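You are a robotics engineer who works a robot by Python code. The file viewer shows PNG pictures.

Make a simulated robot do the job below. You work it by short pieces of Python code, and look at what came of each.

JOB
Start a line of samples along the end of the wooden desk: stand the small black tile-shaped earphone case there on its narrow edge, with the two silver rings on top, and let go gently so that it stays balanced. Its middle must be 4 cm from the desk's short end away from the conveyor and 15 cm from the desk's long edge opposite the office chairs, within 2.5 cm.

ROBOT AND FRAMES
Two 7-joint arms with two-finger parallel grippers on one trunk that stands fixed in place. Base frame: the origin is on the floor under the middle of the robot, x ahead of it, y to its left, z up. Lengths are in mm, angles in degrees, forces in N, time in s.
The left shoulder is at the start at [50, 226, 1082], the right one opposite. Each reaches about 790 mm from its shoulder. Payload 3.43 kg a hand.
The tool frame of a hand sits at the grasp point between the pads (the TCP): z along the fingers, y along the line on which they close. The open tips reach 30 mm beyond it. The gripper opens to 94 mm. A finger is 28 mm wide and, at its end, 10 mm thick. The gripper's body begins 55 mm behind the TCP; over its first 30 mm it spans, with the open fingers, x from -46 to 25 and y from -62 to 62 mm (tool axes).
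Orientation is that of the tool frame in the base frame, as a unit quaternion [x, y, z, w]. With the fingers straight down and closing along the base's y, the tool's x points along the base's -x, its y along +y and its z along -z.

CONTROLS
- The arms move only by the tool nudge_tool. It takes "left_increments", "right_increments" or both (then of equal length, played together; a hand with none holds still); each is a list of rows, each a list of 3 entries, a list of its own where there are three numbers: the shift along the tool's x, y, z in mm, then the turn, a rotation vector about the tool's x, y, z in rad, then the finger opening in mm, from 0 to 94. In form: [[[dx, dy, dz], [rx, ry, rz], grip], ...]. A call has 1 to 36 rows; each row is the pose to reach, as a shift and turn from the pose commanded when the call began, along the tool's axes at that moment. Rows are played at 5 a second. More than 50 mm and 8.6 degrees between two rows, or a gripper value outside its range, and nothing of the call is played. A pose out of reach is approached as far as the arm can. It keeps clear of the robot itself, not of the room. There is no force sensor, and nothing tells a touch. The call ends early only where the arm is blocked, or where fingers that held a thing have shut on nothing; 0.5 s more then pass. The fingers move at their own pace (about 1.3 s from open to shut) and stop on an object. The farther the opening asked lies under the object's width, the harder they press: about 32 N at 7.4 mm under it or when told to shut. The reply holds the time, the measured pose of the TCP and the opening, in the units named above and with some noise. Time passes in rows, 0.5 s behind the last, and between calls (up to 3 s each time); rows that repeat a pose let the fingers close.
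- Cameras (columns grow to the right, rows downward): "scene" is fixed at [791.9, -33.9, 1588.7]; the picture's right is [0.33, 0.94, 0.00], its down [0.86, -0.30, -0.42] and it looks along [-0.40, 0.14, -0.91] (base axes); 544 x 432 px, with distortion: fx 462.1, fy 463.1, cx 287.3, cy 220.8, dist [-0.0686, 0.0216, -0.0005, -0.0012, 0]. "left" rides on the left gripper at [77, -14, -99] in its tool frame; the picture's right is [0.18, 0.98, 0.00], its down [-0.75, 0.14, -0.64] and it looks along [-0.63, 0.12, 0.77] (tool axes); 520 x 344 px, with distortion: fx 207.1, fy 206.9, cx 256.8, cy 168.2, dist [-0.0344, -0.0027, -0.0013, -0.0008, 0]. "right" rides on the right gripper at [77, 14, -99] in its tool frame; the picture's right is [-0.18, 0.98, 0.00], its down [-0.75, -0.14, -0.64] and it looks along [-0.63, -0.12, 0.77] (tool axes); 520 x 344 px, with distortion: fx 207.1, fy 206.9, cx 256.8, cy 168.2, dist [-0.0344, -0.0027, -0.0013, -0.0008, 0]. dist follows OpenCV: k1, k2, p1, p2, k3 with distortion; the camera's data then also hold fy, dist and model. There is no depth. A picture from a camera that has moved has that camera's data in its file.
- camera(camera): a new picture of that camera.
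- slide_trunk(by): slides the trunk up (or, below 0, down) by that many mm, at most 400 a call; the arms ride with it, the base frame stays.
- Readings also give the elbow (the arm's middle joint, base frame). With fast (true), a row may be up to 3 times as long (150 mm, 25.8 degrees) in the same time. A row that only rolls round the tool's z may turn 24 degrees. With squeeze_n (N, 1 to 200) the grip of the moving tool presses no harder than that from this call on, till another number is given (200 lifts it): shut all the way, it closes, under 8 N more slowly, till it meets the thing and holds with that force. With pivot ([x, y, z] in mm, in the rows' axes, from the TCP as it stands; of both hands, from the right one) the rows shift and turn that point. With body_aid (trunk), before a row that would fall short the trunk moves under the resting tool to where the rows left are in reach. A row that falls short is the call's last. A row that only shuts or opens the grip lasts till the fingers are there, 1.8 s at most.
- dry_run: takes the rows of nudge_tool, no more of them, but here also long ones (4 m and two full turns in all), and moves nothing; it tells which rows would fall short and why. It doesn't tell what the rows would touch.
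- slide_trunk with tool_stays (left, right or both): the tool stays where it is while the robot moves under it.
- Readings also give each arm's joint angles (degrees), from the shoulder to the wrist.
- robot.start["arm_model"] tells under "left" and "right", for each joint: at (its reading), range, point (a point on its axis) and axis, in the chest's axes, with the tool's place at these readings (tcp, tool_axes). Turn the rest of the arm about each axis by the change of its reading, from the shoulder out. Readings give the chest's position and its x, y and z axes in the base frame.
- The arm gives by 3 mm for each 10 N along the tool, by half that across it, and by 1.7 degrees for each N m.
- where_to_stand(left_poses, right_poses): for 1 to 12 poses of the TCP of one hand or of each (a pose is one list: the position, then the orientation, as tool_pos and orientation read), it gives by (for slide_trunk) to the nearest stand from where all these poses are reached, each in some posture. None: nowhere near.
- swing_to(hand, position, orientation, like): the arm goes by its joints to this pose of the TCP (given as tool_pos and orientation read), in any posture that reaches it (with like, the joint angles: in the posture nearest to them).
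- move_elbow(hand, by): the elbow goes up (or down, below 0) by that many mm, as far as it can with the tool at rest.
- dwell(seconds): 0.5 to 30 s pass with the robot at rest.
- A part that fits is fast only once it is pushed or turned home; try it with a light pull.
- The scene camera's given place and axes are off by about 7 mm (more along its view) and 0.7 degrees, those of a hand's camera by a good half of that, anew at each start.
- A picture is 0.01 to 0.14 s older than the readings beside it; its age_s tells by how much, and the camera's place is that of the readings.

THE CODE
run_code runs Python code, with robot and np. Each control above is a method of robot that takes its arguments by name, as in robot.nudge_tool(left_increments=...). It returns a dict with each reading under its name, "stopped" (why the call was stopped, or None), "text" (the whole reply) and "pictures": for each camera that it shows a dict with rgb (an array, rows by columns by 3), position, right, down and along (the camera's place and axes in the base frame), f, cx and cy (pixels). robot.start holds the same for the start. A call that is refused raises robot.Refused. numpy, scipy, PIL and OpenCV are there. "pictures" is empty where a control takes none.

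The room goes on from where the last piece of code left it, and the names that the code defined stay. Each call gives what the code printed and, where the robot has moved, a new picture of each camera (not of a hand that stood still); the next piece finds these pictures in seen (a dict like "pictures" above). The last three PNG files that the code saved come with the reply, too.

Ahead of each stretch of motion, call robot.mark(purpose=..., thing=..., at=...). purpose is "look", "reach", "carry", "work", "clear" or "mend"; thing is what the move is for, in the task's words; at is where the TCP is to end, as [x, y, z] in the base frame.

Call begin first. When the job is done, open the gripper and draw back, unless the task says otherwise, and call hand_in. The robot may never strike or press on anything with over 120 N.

Request:
begin()

```text
The code runs in /workdir/runs/start0.
clock: 0.0
left_tool_pos: [441.9, 334.3, 969.7]
left_orientation: [0.0, 1.0, 0.0, 0.0]
left_opening: 93.7
left_joint angles: [70.0, 58.6, -48.8, 100.4, 83.4, -115.2, 36.6]
left_elbow: [213.8, 476.2, 1040.2]
right_tool_pos: [461.4, -101.1, 1019.6]
right_orientation: [0.001, 1.0, 0.0, 0.0]
right_opening: 93.7
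right_joint angles: [94.5, 26.5, -72.4, 90.6, -85.5, 109.5, -114.4]
right_elbow: [329.6, -343.6, 1108.2]
trunk travel left (down, up): [-110.0, 157.0]
chest position: [0.9, 0.4, 1082.5]
chest axes: [[1.0, -0.0002, 0.0], [0.0002, 1.0, 0.0], [0.0, 0.0, 1.0]]
at 0 s; pictures: scene, right, left
```

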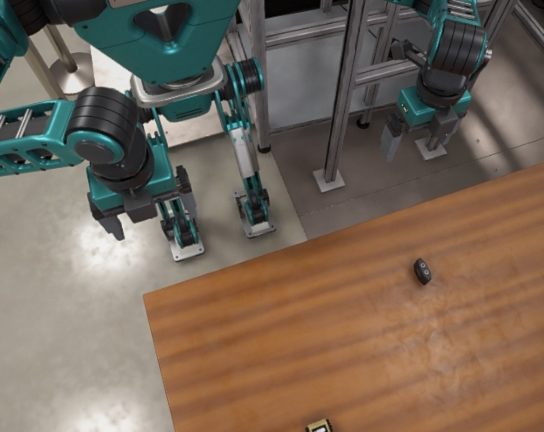

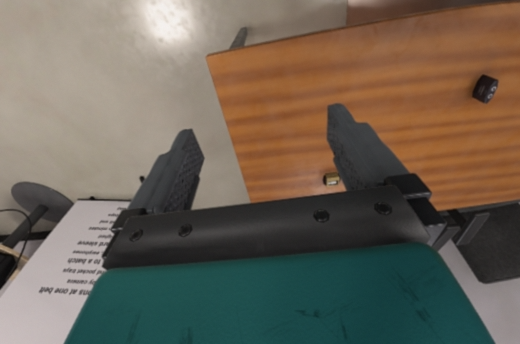

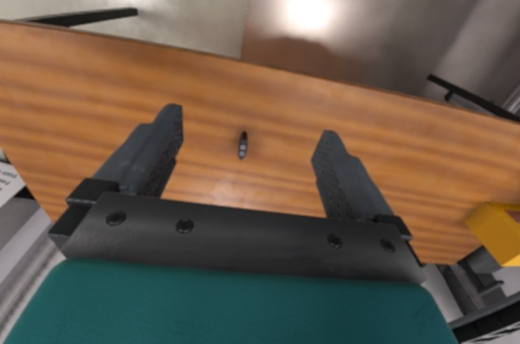

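```python
import numpy as np, cv2
from PIL import Image
S=robot.start
print(S.keys())
for k,p in S['pictures'].items():
    print(k,{a:(b if a!='rgb' else b.shape) for a,b in p.items()})
    im=Image.fromarray(p['rgb']); im.resize((im.width*3,im.height*3),Image.LANCZOS).save(k+'0.png')
print(S['arm_model'])
```

```text
dict_keys(['stopped', 'text', 'clock', 'left_tool_pos', 'left_orientation', 'left_opening', 'left_joint angles', 'left_elbow', 'right_tool_pos', 'right_orientation', 'right_opening', 'right_joint angles', 'right_elbow', 'trunk travel left (down, up)', 'chest position', 'chest axes', 'pictures', 'arm_model'])
scene {'position': array([ 791.9,  -33.9, 1588.7]), 'right': array([0.3328, 0.943 , 0.    ]), 'down': array([ 0.856 , -0.3021, -0.4195]), 'along': array([-0.3956,  0.1396, -0.9077]), 'f': 462.1, 'cx': 287.3, 'cy': 220.8, 'fy': 463.1, 'dist': array([-0.0686,  0.0216, -0.0005, -0.0012,  0.    ]), 'model': 'radial', 'age_s': 0.106, 'rgb': (432, 544, 3)}
right {'position': array([ 384.5,  -86.1, 1120.8]), 'right': array([1.842e-01, 9.828e-01, 2.000e-04]), 'down': array([ 0.7553, -0.1416,  0.6399]), 'along': array([ 0.629 , -0.1177, -0.7684]), 'f': 207.1, 'cx': 256.8, 'cy': 168.2, 'fy': 206.9, 'dist': array([-0.0344, -0.0027, -0.0013, -0.0008,  0.    ]), 'model': 'radial', 'age_s': 0.044, 'rgb': (344, 520, 3)}
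left {'position': array([ 365.5,  319.5, 1067.8]), 'right': array([-1.841e-01,  9.829e-01,  2.000e-04]), 'down': array([0.7538, 0.1412, 0.6417]), 'along': array([ 0.6308,  0.1183, -0.7668]), 'f': 207.1, 'cx': 256.8, 'cy': 168.2, 'fy': 206.9, 'dist': array([-0.0344, -0.0027, -0.0013, -0.0008,  0.    ]), 'model': 'radial', 'age_s': 0.04, 'rgb': (344, 520, 3)}
{'left': {'at': [69.98, 58.58, -48.76, 100.35, 83.43, -115.17, 36.58], 'range': [[-66.0, 170.0], [-23.0, 147.0], [-147.0, 147.0], [2.0, 144.0], [-164.0, 164.0], [-115.0, 115.0], [-172.0, 172.0]], 'point': [[50.0, 161.2, 0.0], [50.0, 225.6, 0.0], [94.6, 303.4, -16.3], [215.4, 477.0, -46.2], [296.4, 441.7, -8.3], [441.8, 333.9, 76.7], [441.7, 333.9, 21.7]], 'axis': [[0.0, -1.0, 0.0], [0.3424, 0.0, 0.9396], [-0.4898, -0.8534, 0.1785], [0.2711, -0.3436, -0.8991], [-0.7271, 0.539, -0.4252], [-0.5956, -0.8033, 0.0003], [0.0002, 0.0002, 1.0]], 'slides': [False, False, False, False, False, False, False], 'tcp': [441.7, 333.9, -113.3], 'tool_axes': [[-1.0, -0.0003, 0.0002], [-0.0003, 1.0, -0.0002], [-0.0002, -0.0002, -1.0]]}, 'right': {'at': [94.5, 26.48, -72.41, 90.64, -85.49, 109.48, -114.37], 'range': [[-66.0, 170.0], [-23.0, 147.0], [-147.0, 147.0], [2.0, 144.0], [-164.0, 164.0], [-115.0, 115.0], [-172.0, 172.0]], 'point': [[50.0, -161.2, 0.0], [50.0, -225.6, 0.0], [131.3, -266.3, 6.4], [329.1, -344.0, 28.0], [383.7, -272.0, 60.9], [461.7, -100.4, 127.7], [461.7, -100.4, 72.7]], 'axis': [[0.0, -1.0, 0.0], [0.0785, 0.0, -0.9969], [0.8923, -0.4459, 0.0703], [-0.2092, -0.2705, 0.9397], [0.39, 0.8581, 0.3339], [-0.9104, 0.4137, 0.0002], [0.0001, 0.0005, -1.0]], 'slides': [False, False, False, False, False, False, False], 'tcp': [461.7, -100.3, -62.3], 'tool_axes': [[-1.0, 0.0012, -0.0001], [0.0012, 1.0, 0.0005], [0.0001, 0.0005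, -1.0]]}}
at 0 s; pictures: scene0.png, right0.png, left0.png
```

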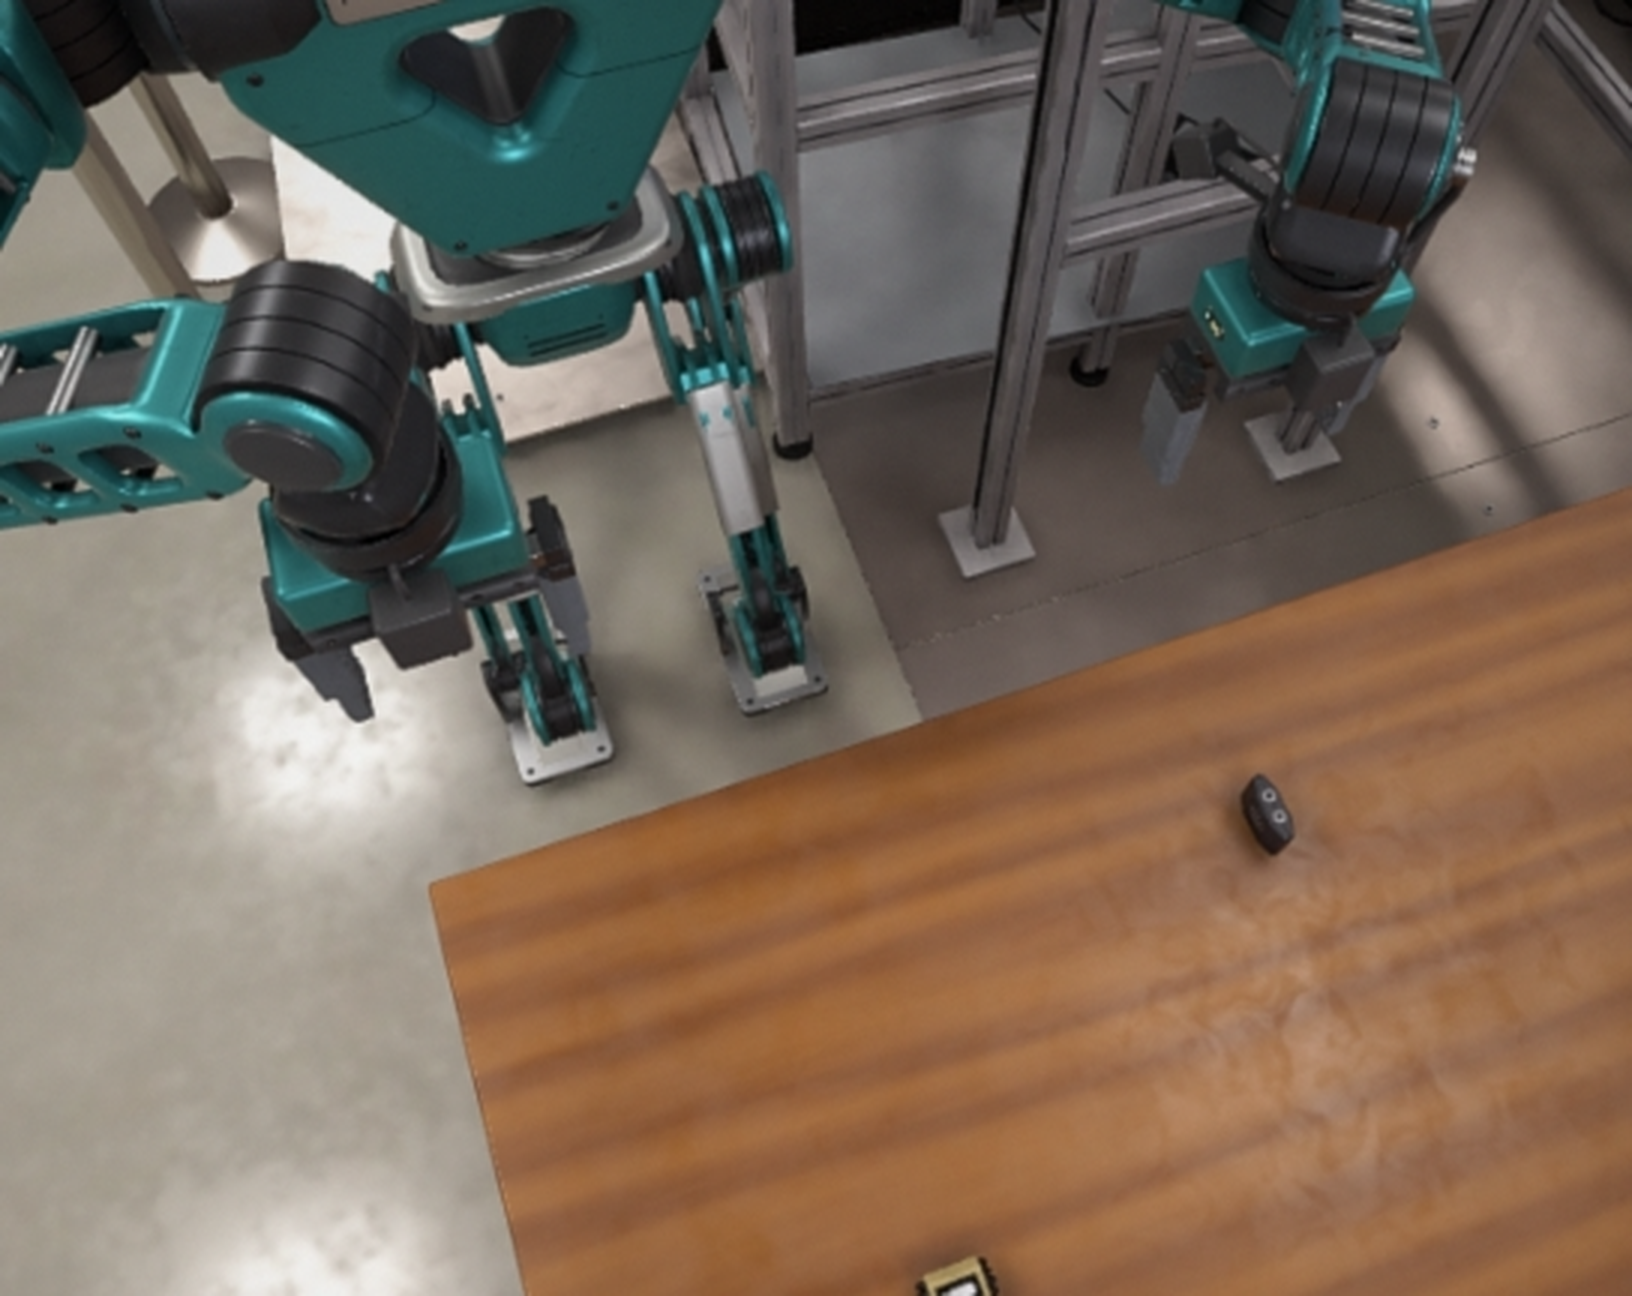

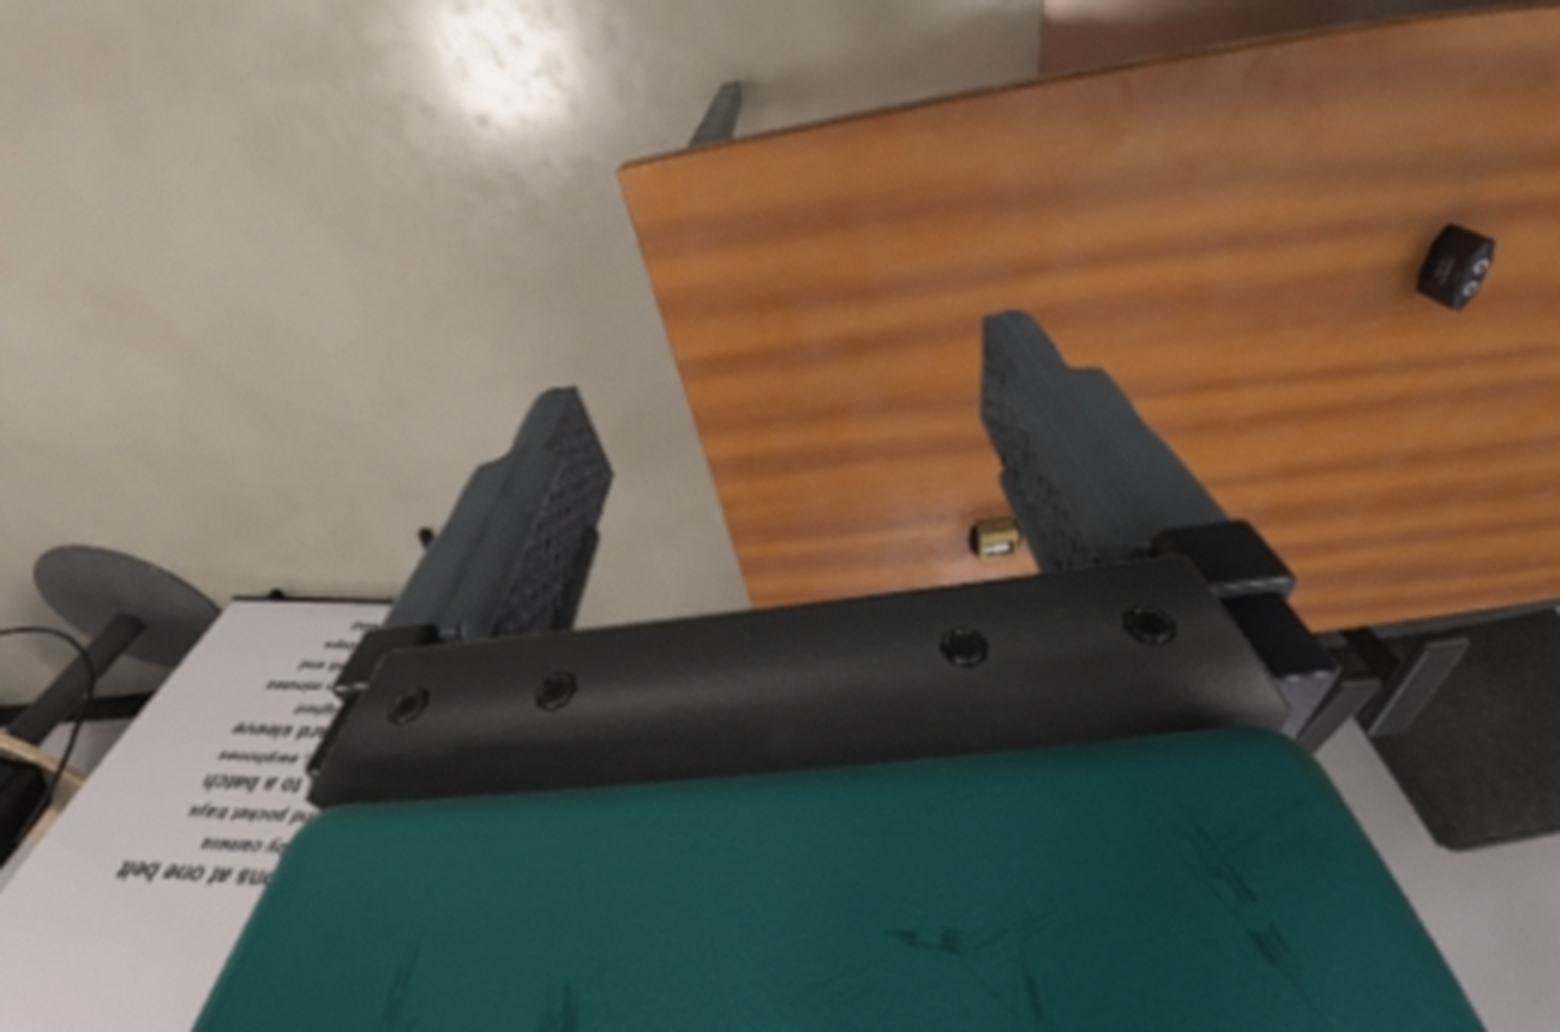

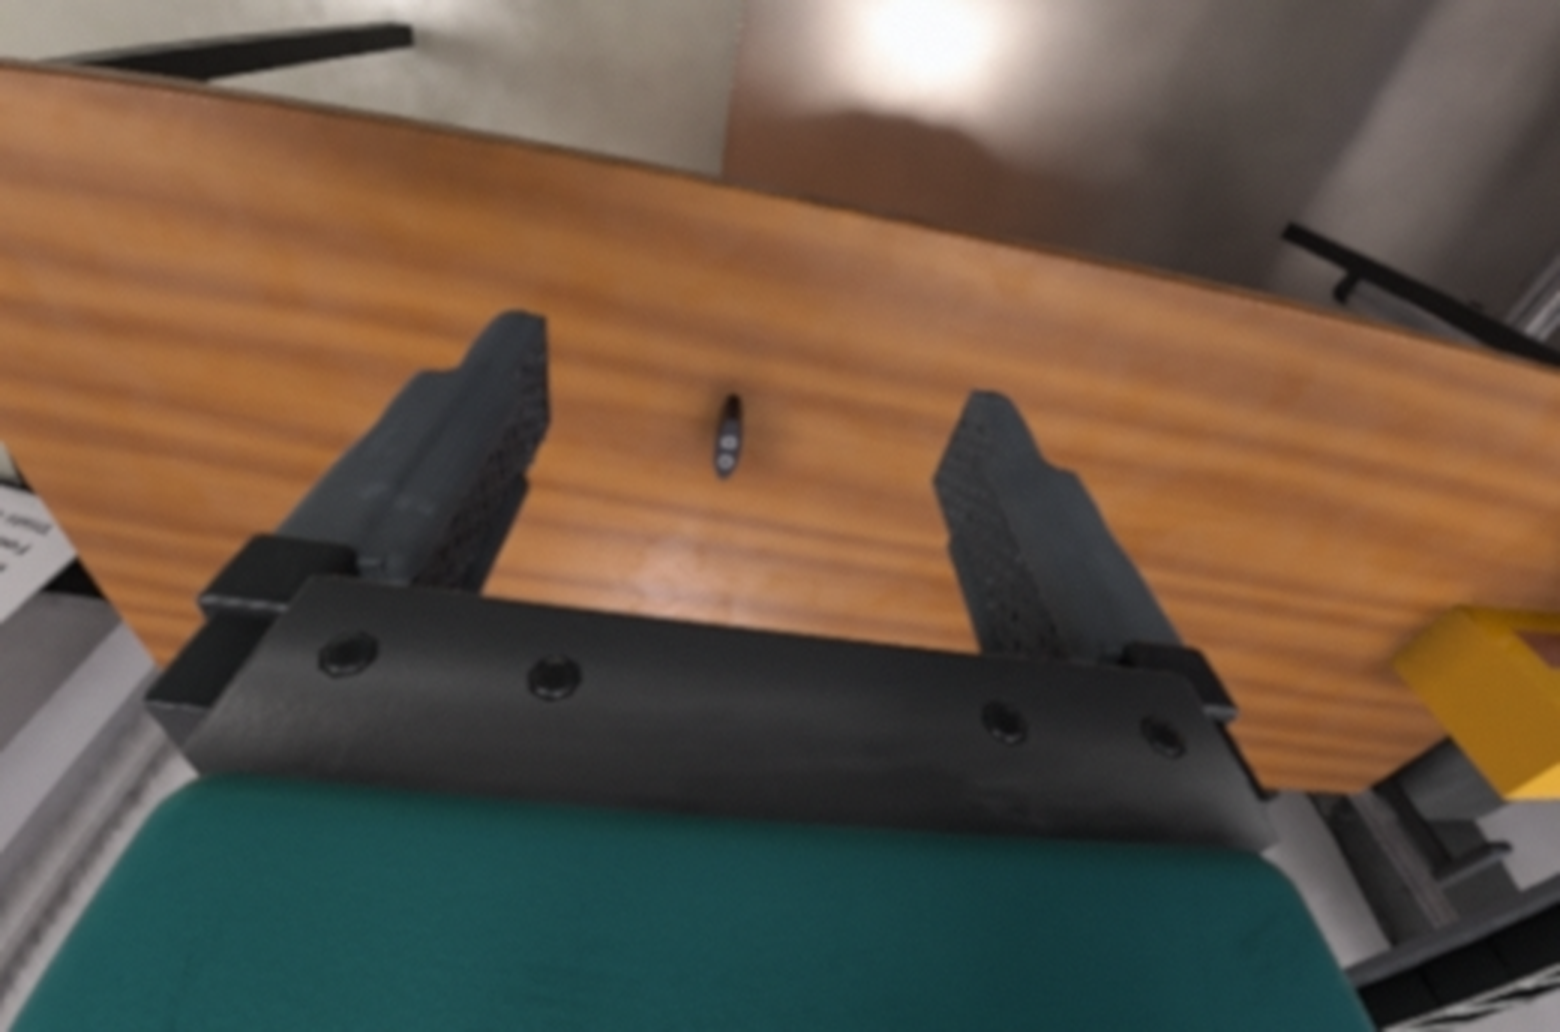

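```python
def K(p): return np.array([[p['f'],0,p['cx']],[0,p['fy'],p['cy']],[0,0,1.]])
def Rm(p): return np.array([p['right'],p['down'],p['along']])
def ray(p,u,v):
    n=cv2.undistortPointsIter(np.array([[[u,v]]],float),K(p),np.array(p['dist'],float),None,None,(3,100,1e-9))[0,0]
    d=Rm(p).T@np.array([n[0],n[1],1]); return np.array(p['position'],float),d/np.linalg.norm(d)
def onz(p,u,v,z):
    o,d=ray(p,u,v); return o+d*(z-o[2])/d[2]
def proj(p,X):
    X=np.atleast_2d(np.array(X,float)); c=(X-p['position'])@Rm(p).T
    return cv2.projectPoints(c,np.zeros(3),np.zeros(3),K(p),np.array(p['dist'],float))[0][:,0]
def tri(obs):
    A=np.zeros((3,3));b=np.zeros(3);rs=[ray(*o) for o in obs]
    for o,d in rs:
        M=np.eye(3)-np.outer(d,d);A+=M;b+=M@o
    X=np.linalg.solve(A,b)
    return X,[round(float(np.linalg.norm(np.cross(X-o,d))),1) for o,d in rs]
def crop(p,box,s,name):
    im=Image.fromarray(p['rgb'] if isinstance(p,dict) else p).crop(box); im=im.resize((im.width*s,im.height*s),Image.BICUBIC); 
    if name: im.save(name)
    return im
P=S['pictures']
np.set_printoptions(precision=1,suppress=True)
def q(u,v): return ((u+.5)/3-.5,(v+.5)/3-.5)
print('corner',tri([(P['scene'],*q(430,885)),(P['right'],*q(620,170))]))
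print('ring1',tri([(P['scene'],*q(1268,796)),(P['right'],*q(1483,266)),(P['left'],*q(729,442))]))
print('ring2',tri([(P['scene'],*q(1279,817)),(P['right'],*q(1472,289)),(P['left'],*q(726,461))]))
# average several frames
AV={}
for c in ['scene','left','right']:
    fr=[robot.camera(camera=c)['pictures'][c] for i in range(8)]
    a=dict(fr[0]); a['rgb']=np.mean([f['rgb'] for f in fr],0).round().astype(np.uint8)
    for k in ['position','right','down','along']: a[k]=np.mean([f[k] for f in fr],0)
    AV[c]=a
    print(c,a['position'],np.std([f['position'] for f in fr],0))
crop(AV['scene'],(400,248,445,293),20,'a.png');crop(AV['left'],(220,123,265,168),20,'b.png');crop(AV['right'],(463,66,508,111),20,'c.png')
```

```text
corner (array([ 452.8, -213.6,  670.9]), [13.5, 13.5])
ring1 (array([591.4, 330.1, 734.4]), [14.1, 11.0, 4.2])
ring2 (array([606.9, 330.5, 734.1]), [14.0, 10.9, 4.0])
scene [ 791.9  -33.9 1588.7] [0. 0. 0.]
left [ 365.5  319.5 1067.8] [0. 0. 0.]
right [ 384.5  -86.1 1120.8] [0. 0. 0.]
at 0 s; pictures: a.png, b.png, c.png
```

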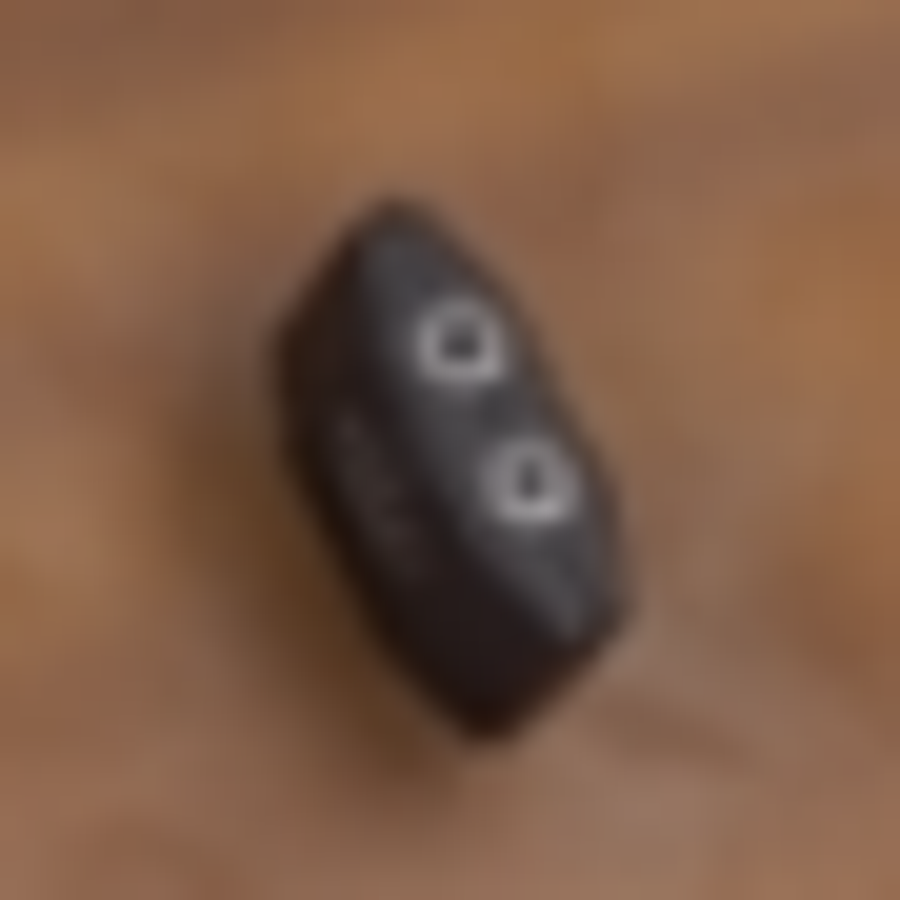

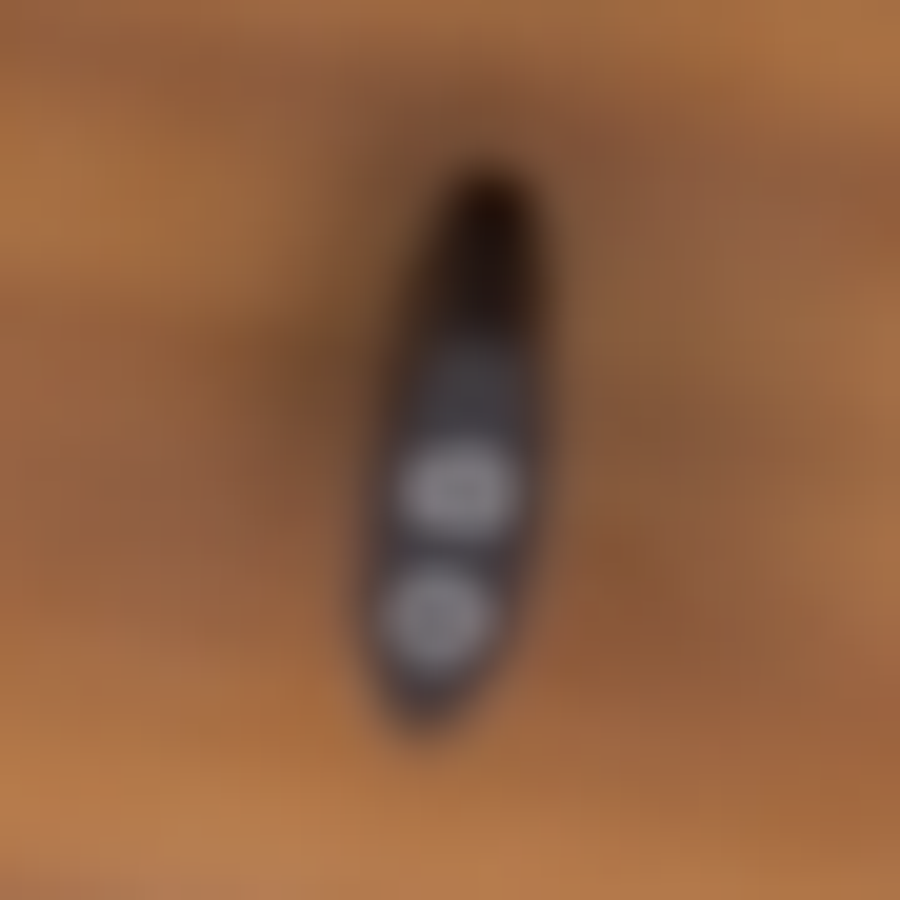

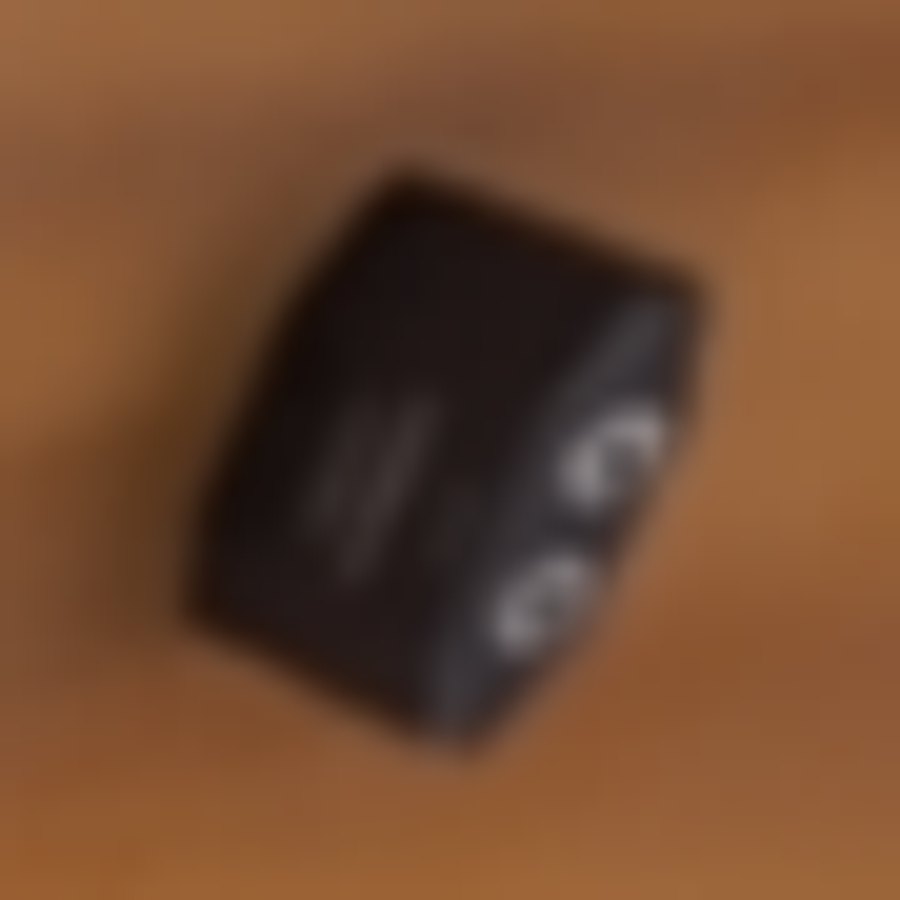

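```python
def enh(im,g=0.6):
    a=np.asarray(im).astype(float)/255; return Image.fromarray((a**g*255).astype(np.uint8))
def two(p,b1,b2,s,name,g=0.6):
    a=enh(crop(p,b1,s,None),g);b=enh(crop(p,b2,s,None),g)
    o=Image.new('RGB',(a.width+b.width,max(a.height,b.height)));o.paste(a,(0,0));o.paste(b,(a.width,0));o.save(name)
two(AV['left'],(120,90,200,190),(295,115,375,215),10,'a.png')
two(AV['right'],(145,115,225,215),(315,90,395,190),10,'b.png')
two(AV['scene'],(80,160,210,250),(370,90,480,180),7,'c.png')
```

```text
at 0 s; pictures: a.png, b.png, c.png
```

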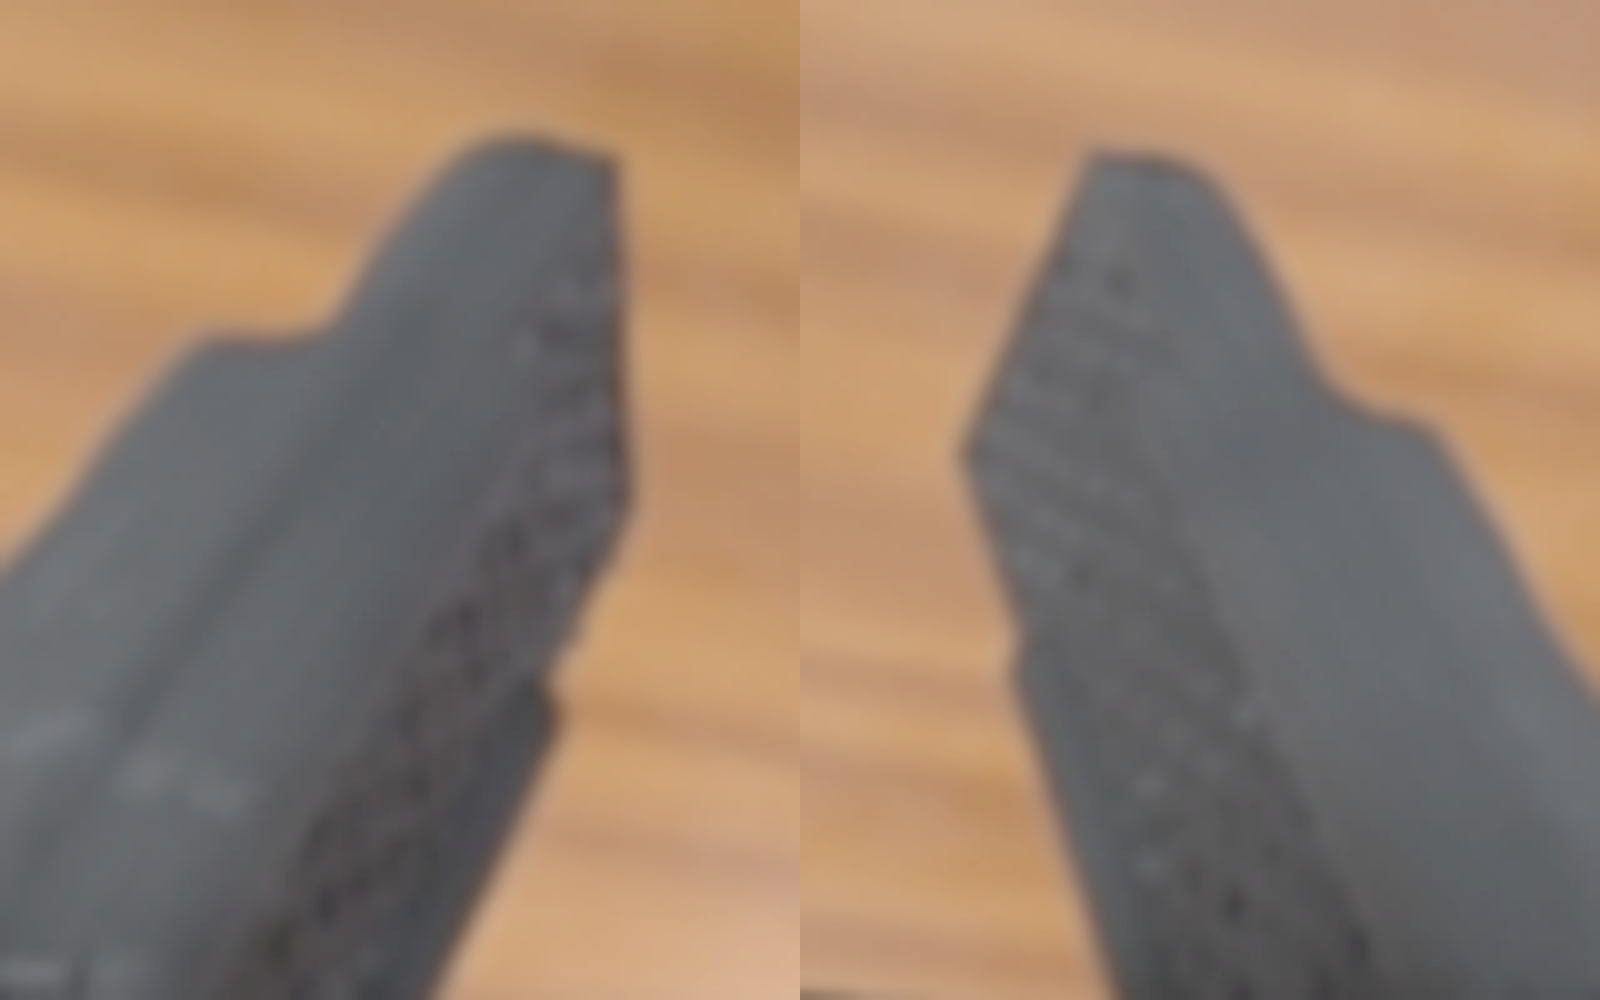

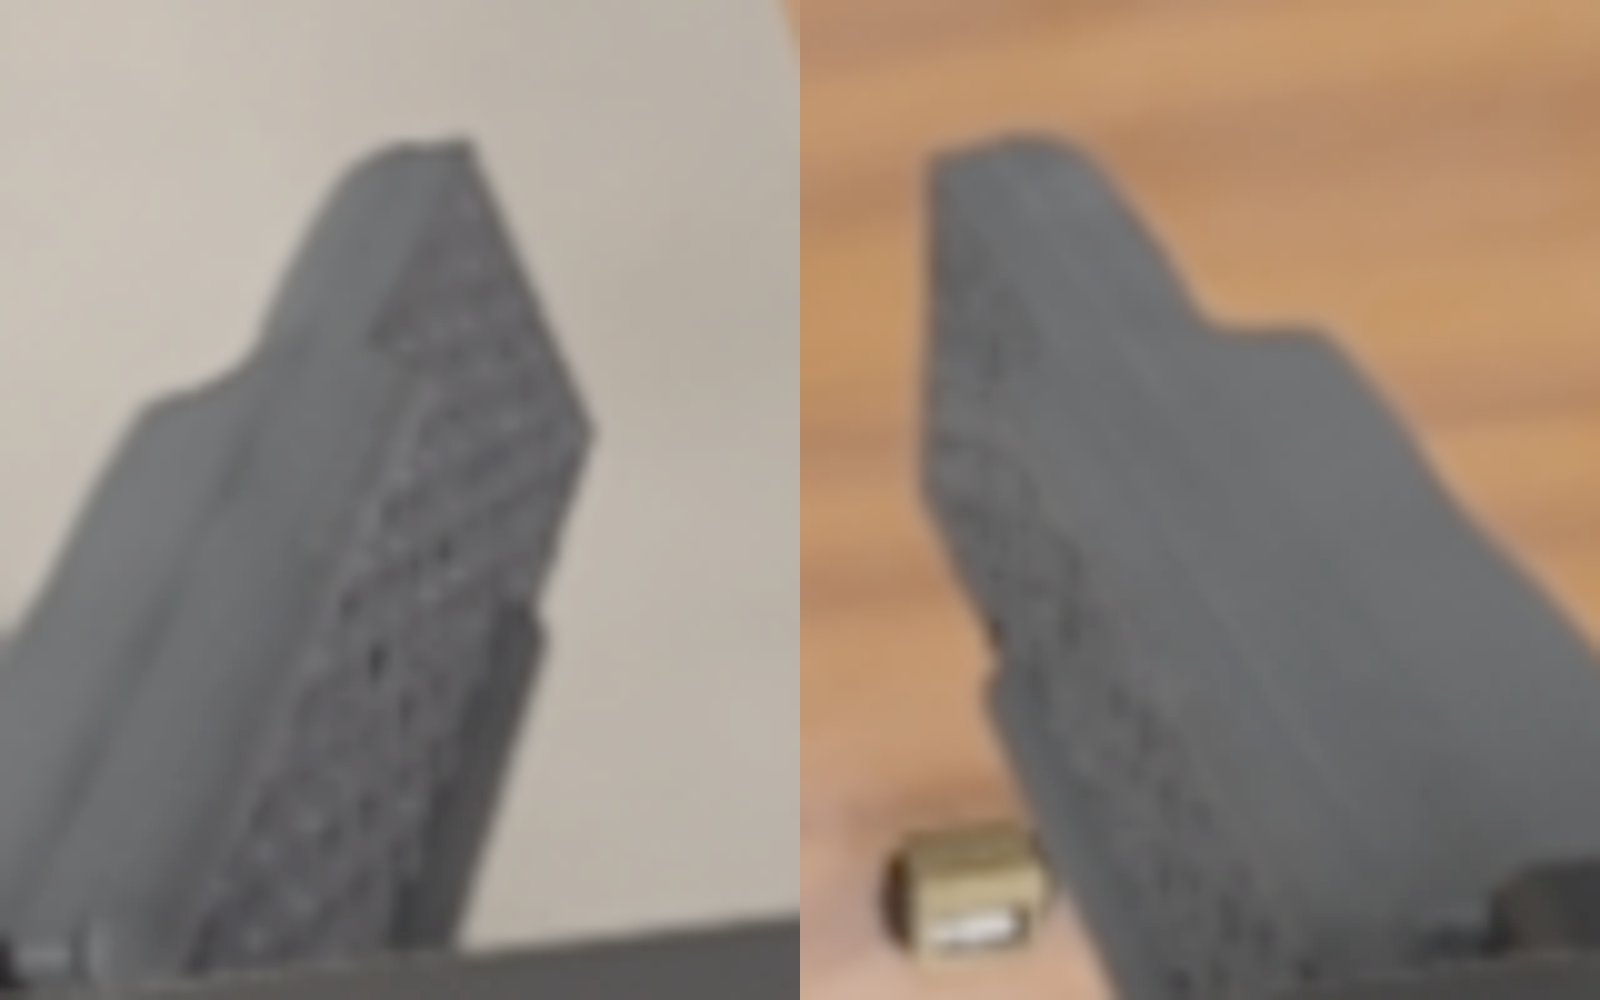

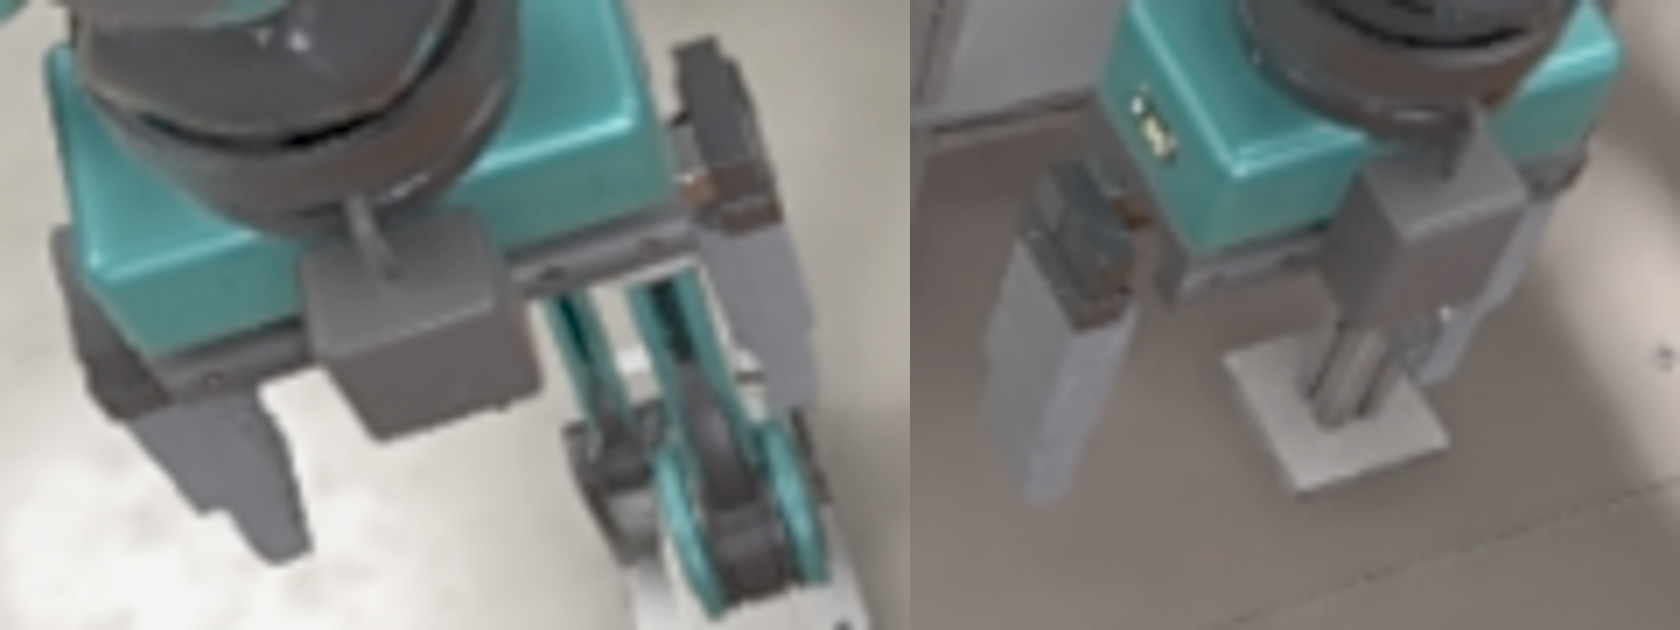

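```python
from scipy.spatial.transform import Rotation as Rot, Slerp
from scipy.optimize import least_squares
from scipy.ndimage import map_coordinates, gaussian_filter1d
def edgepts(p,pl,n=14,w=5):
    rgb=p['rgb'].astype(float); f=(rgb[...,0]-rgb[...,2])
    pl=np.array(pl,float); out=[]
    for a,b in zip(pl[:-1],pl[1:]):
        t=(b-a)/np.linalg.norm(b-a); nn=np.array([-t[1],t[0]])
        for s in np.linspace(.08,.92,n):
            c=a+(b-a)*s; ss=np.arange(-w,w+.01,.1)
            pr=np.mean([map_coordinates(f,[(c[1]+k*t[1]+ss*nn[1]),(c[0]+k*t[0]+ss*nn[0])],order=1,mode='nearest') for k in(-2,-1,0,1,2)],0)
            g=np.abs(gaussian_filter1d(pr,6,order=1)); out.append(c+nn*ss[np.argmax(g)])
    return np.array(out)
E={}
E['scene','near']=edgepts(AV['scene'],[q(430,885),q(920,720),q(1630,490)],6)
E['scene','end']=edgepts(AV['scene'],[q(430,885),q(526,1294)],8)
E['right','near']=edgepts(AV['right'],[q(620,170),q(1040,82),q(1500,12)],5)
E['right','end']=edgepts(AV['right'],[q(620,170),q(752,605)],8)
E['right','far']=edgepts(AV['right'],[q(1320,632),q(1555,600)],5)
E['left','near']=edgepts(AV['left'],[q(10,66),q(400,126),q(720,182),q(1200,285),q(1550,368)],4)
E['left','end']=edgepts(AV['left'],[q(20,478),q(155,660)],6)
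E['left','far']=edgepts(AV['left'],[q(1280,790),q(1360,793)],3)
for c in AV:
    im=cv2.resize(AV[c]['rgb'],None,fx=3,fy=3,interpolation=cv2.INTER_CUBIC)
    for (cc,e),pts in E.items():
        if cc==c:
            for u,v in pts: cv2.circle(im,(int(round(u*3+1)),int(round(v*3+1))),2,(0,255,0),-1)
    Image.fromarray(im).save(c+'e.png')
TP={h:(np.array(S[h+'_tool_pos']),Rot.from_quat(S[h+'_orientation']).as_matrix()) for h in('left','right')}
for h in TP:
    t,R=TP[h]; print(h,R.T@(AV[h]['position']-t)); print((Rm(AV[h])@R*1000))
def adj(p,d):
    o=dict(p); R=Rm(p); o['position']=p['position']+R.T@d[:3]
    R2=Rot.from_rotvec(np.radians(d[3:])).as_matrix()@R
    o['right'],o['down'],o['along']=R2; return o
tips={'left':[(1,-1,181.3,105.0),(-1,-1,182.8,140.0),(1,1,323.3,129.5),(-1,1,310.5,160.0)],
      'right':[(1,-1,191.5,128.2),(-1,-1,204.2,157.8),(1,1,327.1,105.0),(-1,1,326.3,138.7)]}
scr={'left':[q(348,654),q(554,677),q(1004,722),q(1163,736)],'right':[q(407,705),q(555,690),q(964,646),q(1149,624)]}
stips=[('right',-1,-1,124.1,237.8),('left',-1,-1,391.2,160.5),('left',-1,1,442.6,144.6)]
def z20(o,u,v): return (o[0]+u/20-.5,o[1]+v/20-.5)
os_,ol,or_=(400,248),(220,123),(463,66)
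rings={'scene':[z20(os_,460,343),z20(os_,529,483)],'left':[z20(ol,461,490),z20(ol,438,620)],'right':[z20(or_,618,458),z20(or_,545,603)]}
def res(x,pr=False):
    C={c:adj(AV[c],x[6*i:6*i+6]) for i,c in enumerate(['scene','left','right'])}
    cx,cy,zd,yaw,dep=x[18:23]; w=x[23]; sx,sz,s1,s2=x[24:28]; r1=x[28:31]; r2=np.r_[x[31:33],x[30]]; zt=x[33]
    r=list(x[:6]/np.array([5,5,9,.5,.5,.5]))+list(x[6:12]/np.array([3,3,4,.3,.3,.3]))+list(x[12:18]/np.array([3,3,4,.3,.3,.3]))+[(zt-30)/1]
    ex=np.array([np.cos(np.radians(yaw)),np.sin(np.radians(yaw)),0]);ey=np.array([-ex[1],ex[0],0]);c0=np.array([cx,cy,zd])
    for (c,e),pts in E.items():
        rr=[]
        for u,v in pts:
            X=onz(C[c],u,v,zd); n=ey if e=='end' else ex; d=(X-c0)@n-(dep if e=='far' else 0)
            rr.append(np.sign(d)*np.linalg.norm(proj(C[c],X-n*d)[0]-[u,v])/1.0)
        r+=rr
        if pr: print(c,e,np.array(rr))
    for h in tips:
        t,R=TP[h];rr=[]
        for a,b,u,v in tips[h]: rr+=list((proj(C[h],t+R@[a*w,b*46.9,zt])[0]-[u,v])/.7)
        for yy,uv in zip([-s2,-s1,s1,s2],scr[h]): rr+=list((proj(C[h],t+R@[sx,yy,sz])[0]-uv)/.7)
        r+=rr
        if pr: print(h,np.array(rr))
    rr=[]
    for h,a,b,u,v in stips:
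        t,R=TP[h]; rr+=list((proj(C['scene'],t+R@[a*w,b*46.9,zt])[0]-[u,v])/1.0)
    for c in rings: rr+=list((proj(C[c],[r1,r2])-rings[c]).ravel()/.4)
    if pr: print(np.array(rr))
    return np.array(r+rr)
x0=np.r_[np.zeros(18),452,-213,700,0,700,10,25,-60,22,42,591,330,734,607,330,30]
so=least_squares(res,x0); x=so.x; sd=np.sqrt(np.diag(np.linalg.inv(so.jac.T@so.jac)))
res(x,True); np.set_printoptions(precision=2)
print(x[:18].reshape(3,6)); print(x[18:]); print(sd[18:]); print(so.cost)
```

```text
left [ 76.4 -14.8 -98.1]
[[ 184.1  982.9   -0.2]
 [-753.8  141.2 -641.7]
 [-630.8  118.3  766.8]]
right [  76.9   14.8 -101.2]
[[-182.2  983.2   -0.2]
 [-755.6 -140.1 -639.9]
 [-629.2 -116.4  768.4]]
scene near [-0.  -0.   0.1  0.1  0.   0.2  0.1 -0.   0.1  0.2  0.2  0.1]
scene end [ 0.2 -0.1  0.  -0.2 -0.1 -0.2 -0.2 -0.2]
right near [-0.5 -0.1  0.   0.3 -0.1  0.5  0.1 -0.2 -0.6 -0.5]
right end [0.2 0.2 0.3 0.3 0.3 0.2 0.2 0.1]
right far [-0.2 -0.3 -0.1  0.2  0.3]
left near [ 0.3 -0.1 -0.1 -0.3 -0.7 -0.1  0.3  0.4  0.8  1.1  0.5 -0.7 -1.  -0.2
 -0.2  0.2]
left end [-0.   0.4 -0.2 -0.9 -0.2  0.2]
left far [-0.3  0.3 -0.1]
left [ 0.4  0.4  0.4  0.8 -0.2 -0.2 -0.8 -0.5 -0.3 -0.2  0.1  0.1  0.2  0.1
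  0.  -0.1]
right [-0.4 -0.1 -0.4 -0.5  0.1  0.  -0.3  0.2  0.2  0.3  0.2  0.4  0.1 -0.2
 -0.2 -0.4]
[ 0.1  0.1  1.1 -0.9 -0.9 -0.2 -0.   0.5 -0.1  0.3 -0.1 -0.1 -0.1 -0.4
  0.3 -0.3  0.4  0.3]
[[ 6.45 -3.54  7.37 -0.6  -0.77  0.09]
 [ 3.14  1.36  5.44 -0.32 -0.24 -0.21]
 [-3.24  0.79  2.47  0.19 -0.11 -0.01]]
[ 451.57 -199.5   695.44    0.14  583.47   13.15   24.61  -63.21   20.74
   37.82  590.44  339.05  734.83  605.58  338.97   29.75]
[1.16 1.39 2.72 0.11 4.06 0.2  1.11 1.22 0.45 0.81 1.01 0.88 1.89 1.04
 0.89 0.92]
14.973457538933756
at 0 s; pictures: scenee.png, lefte.png, righte.png
```

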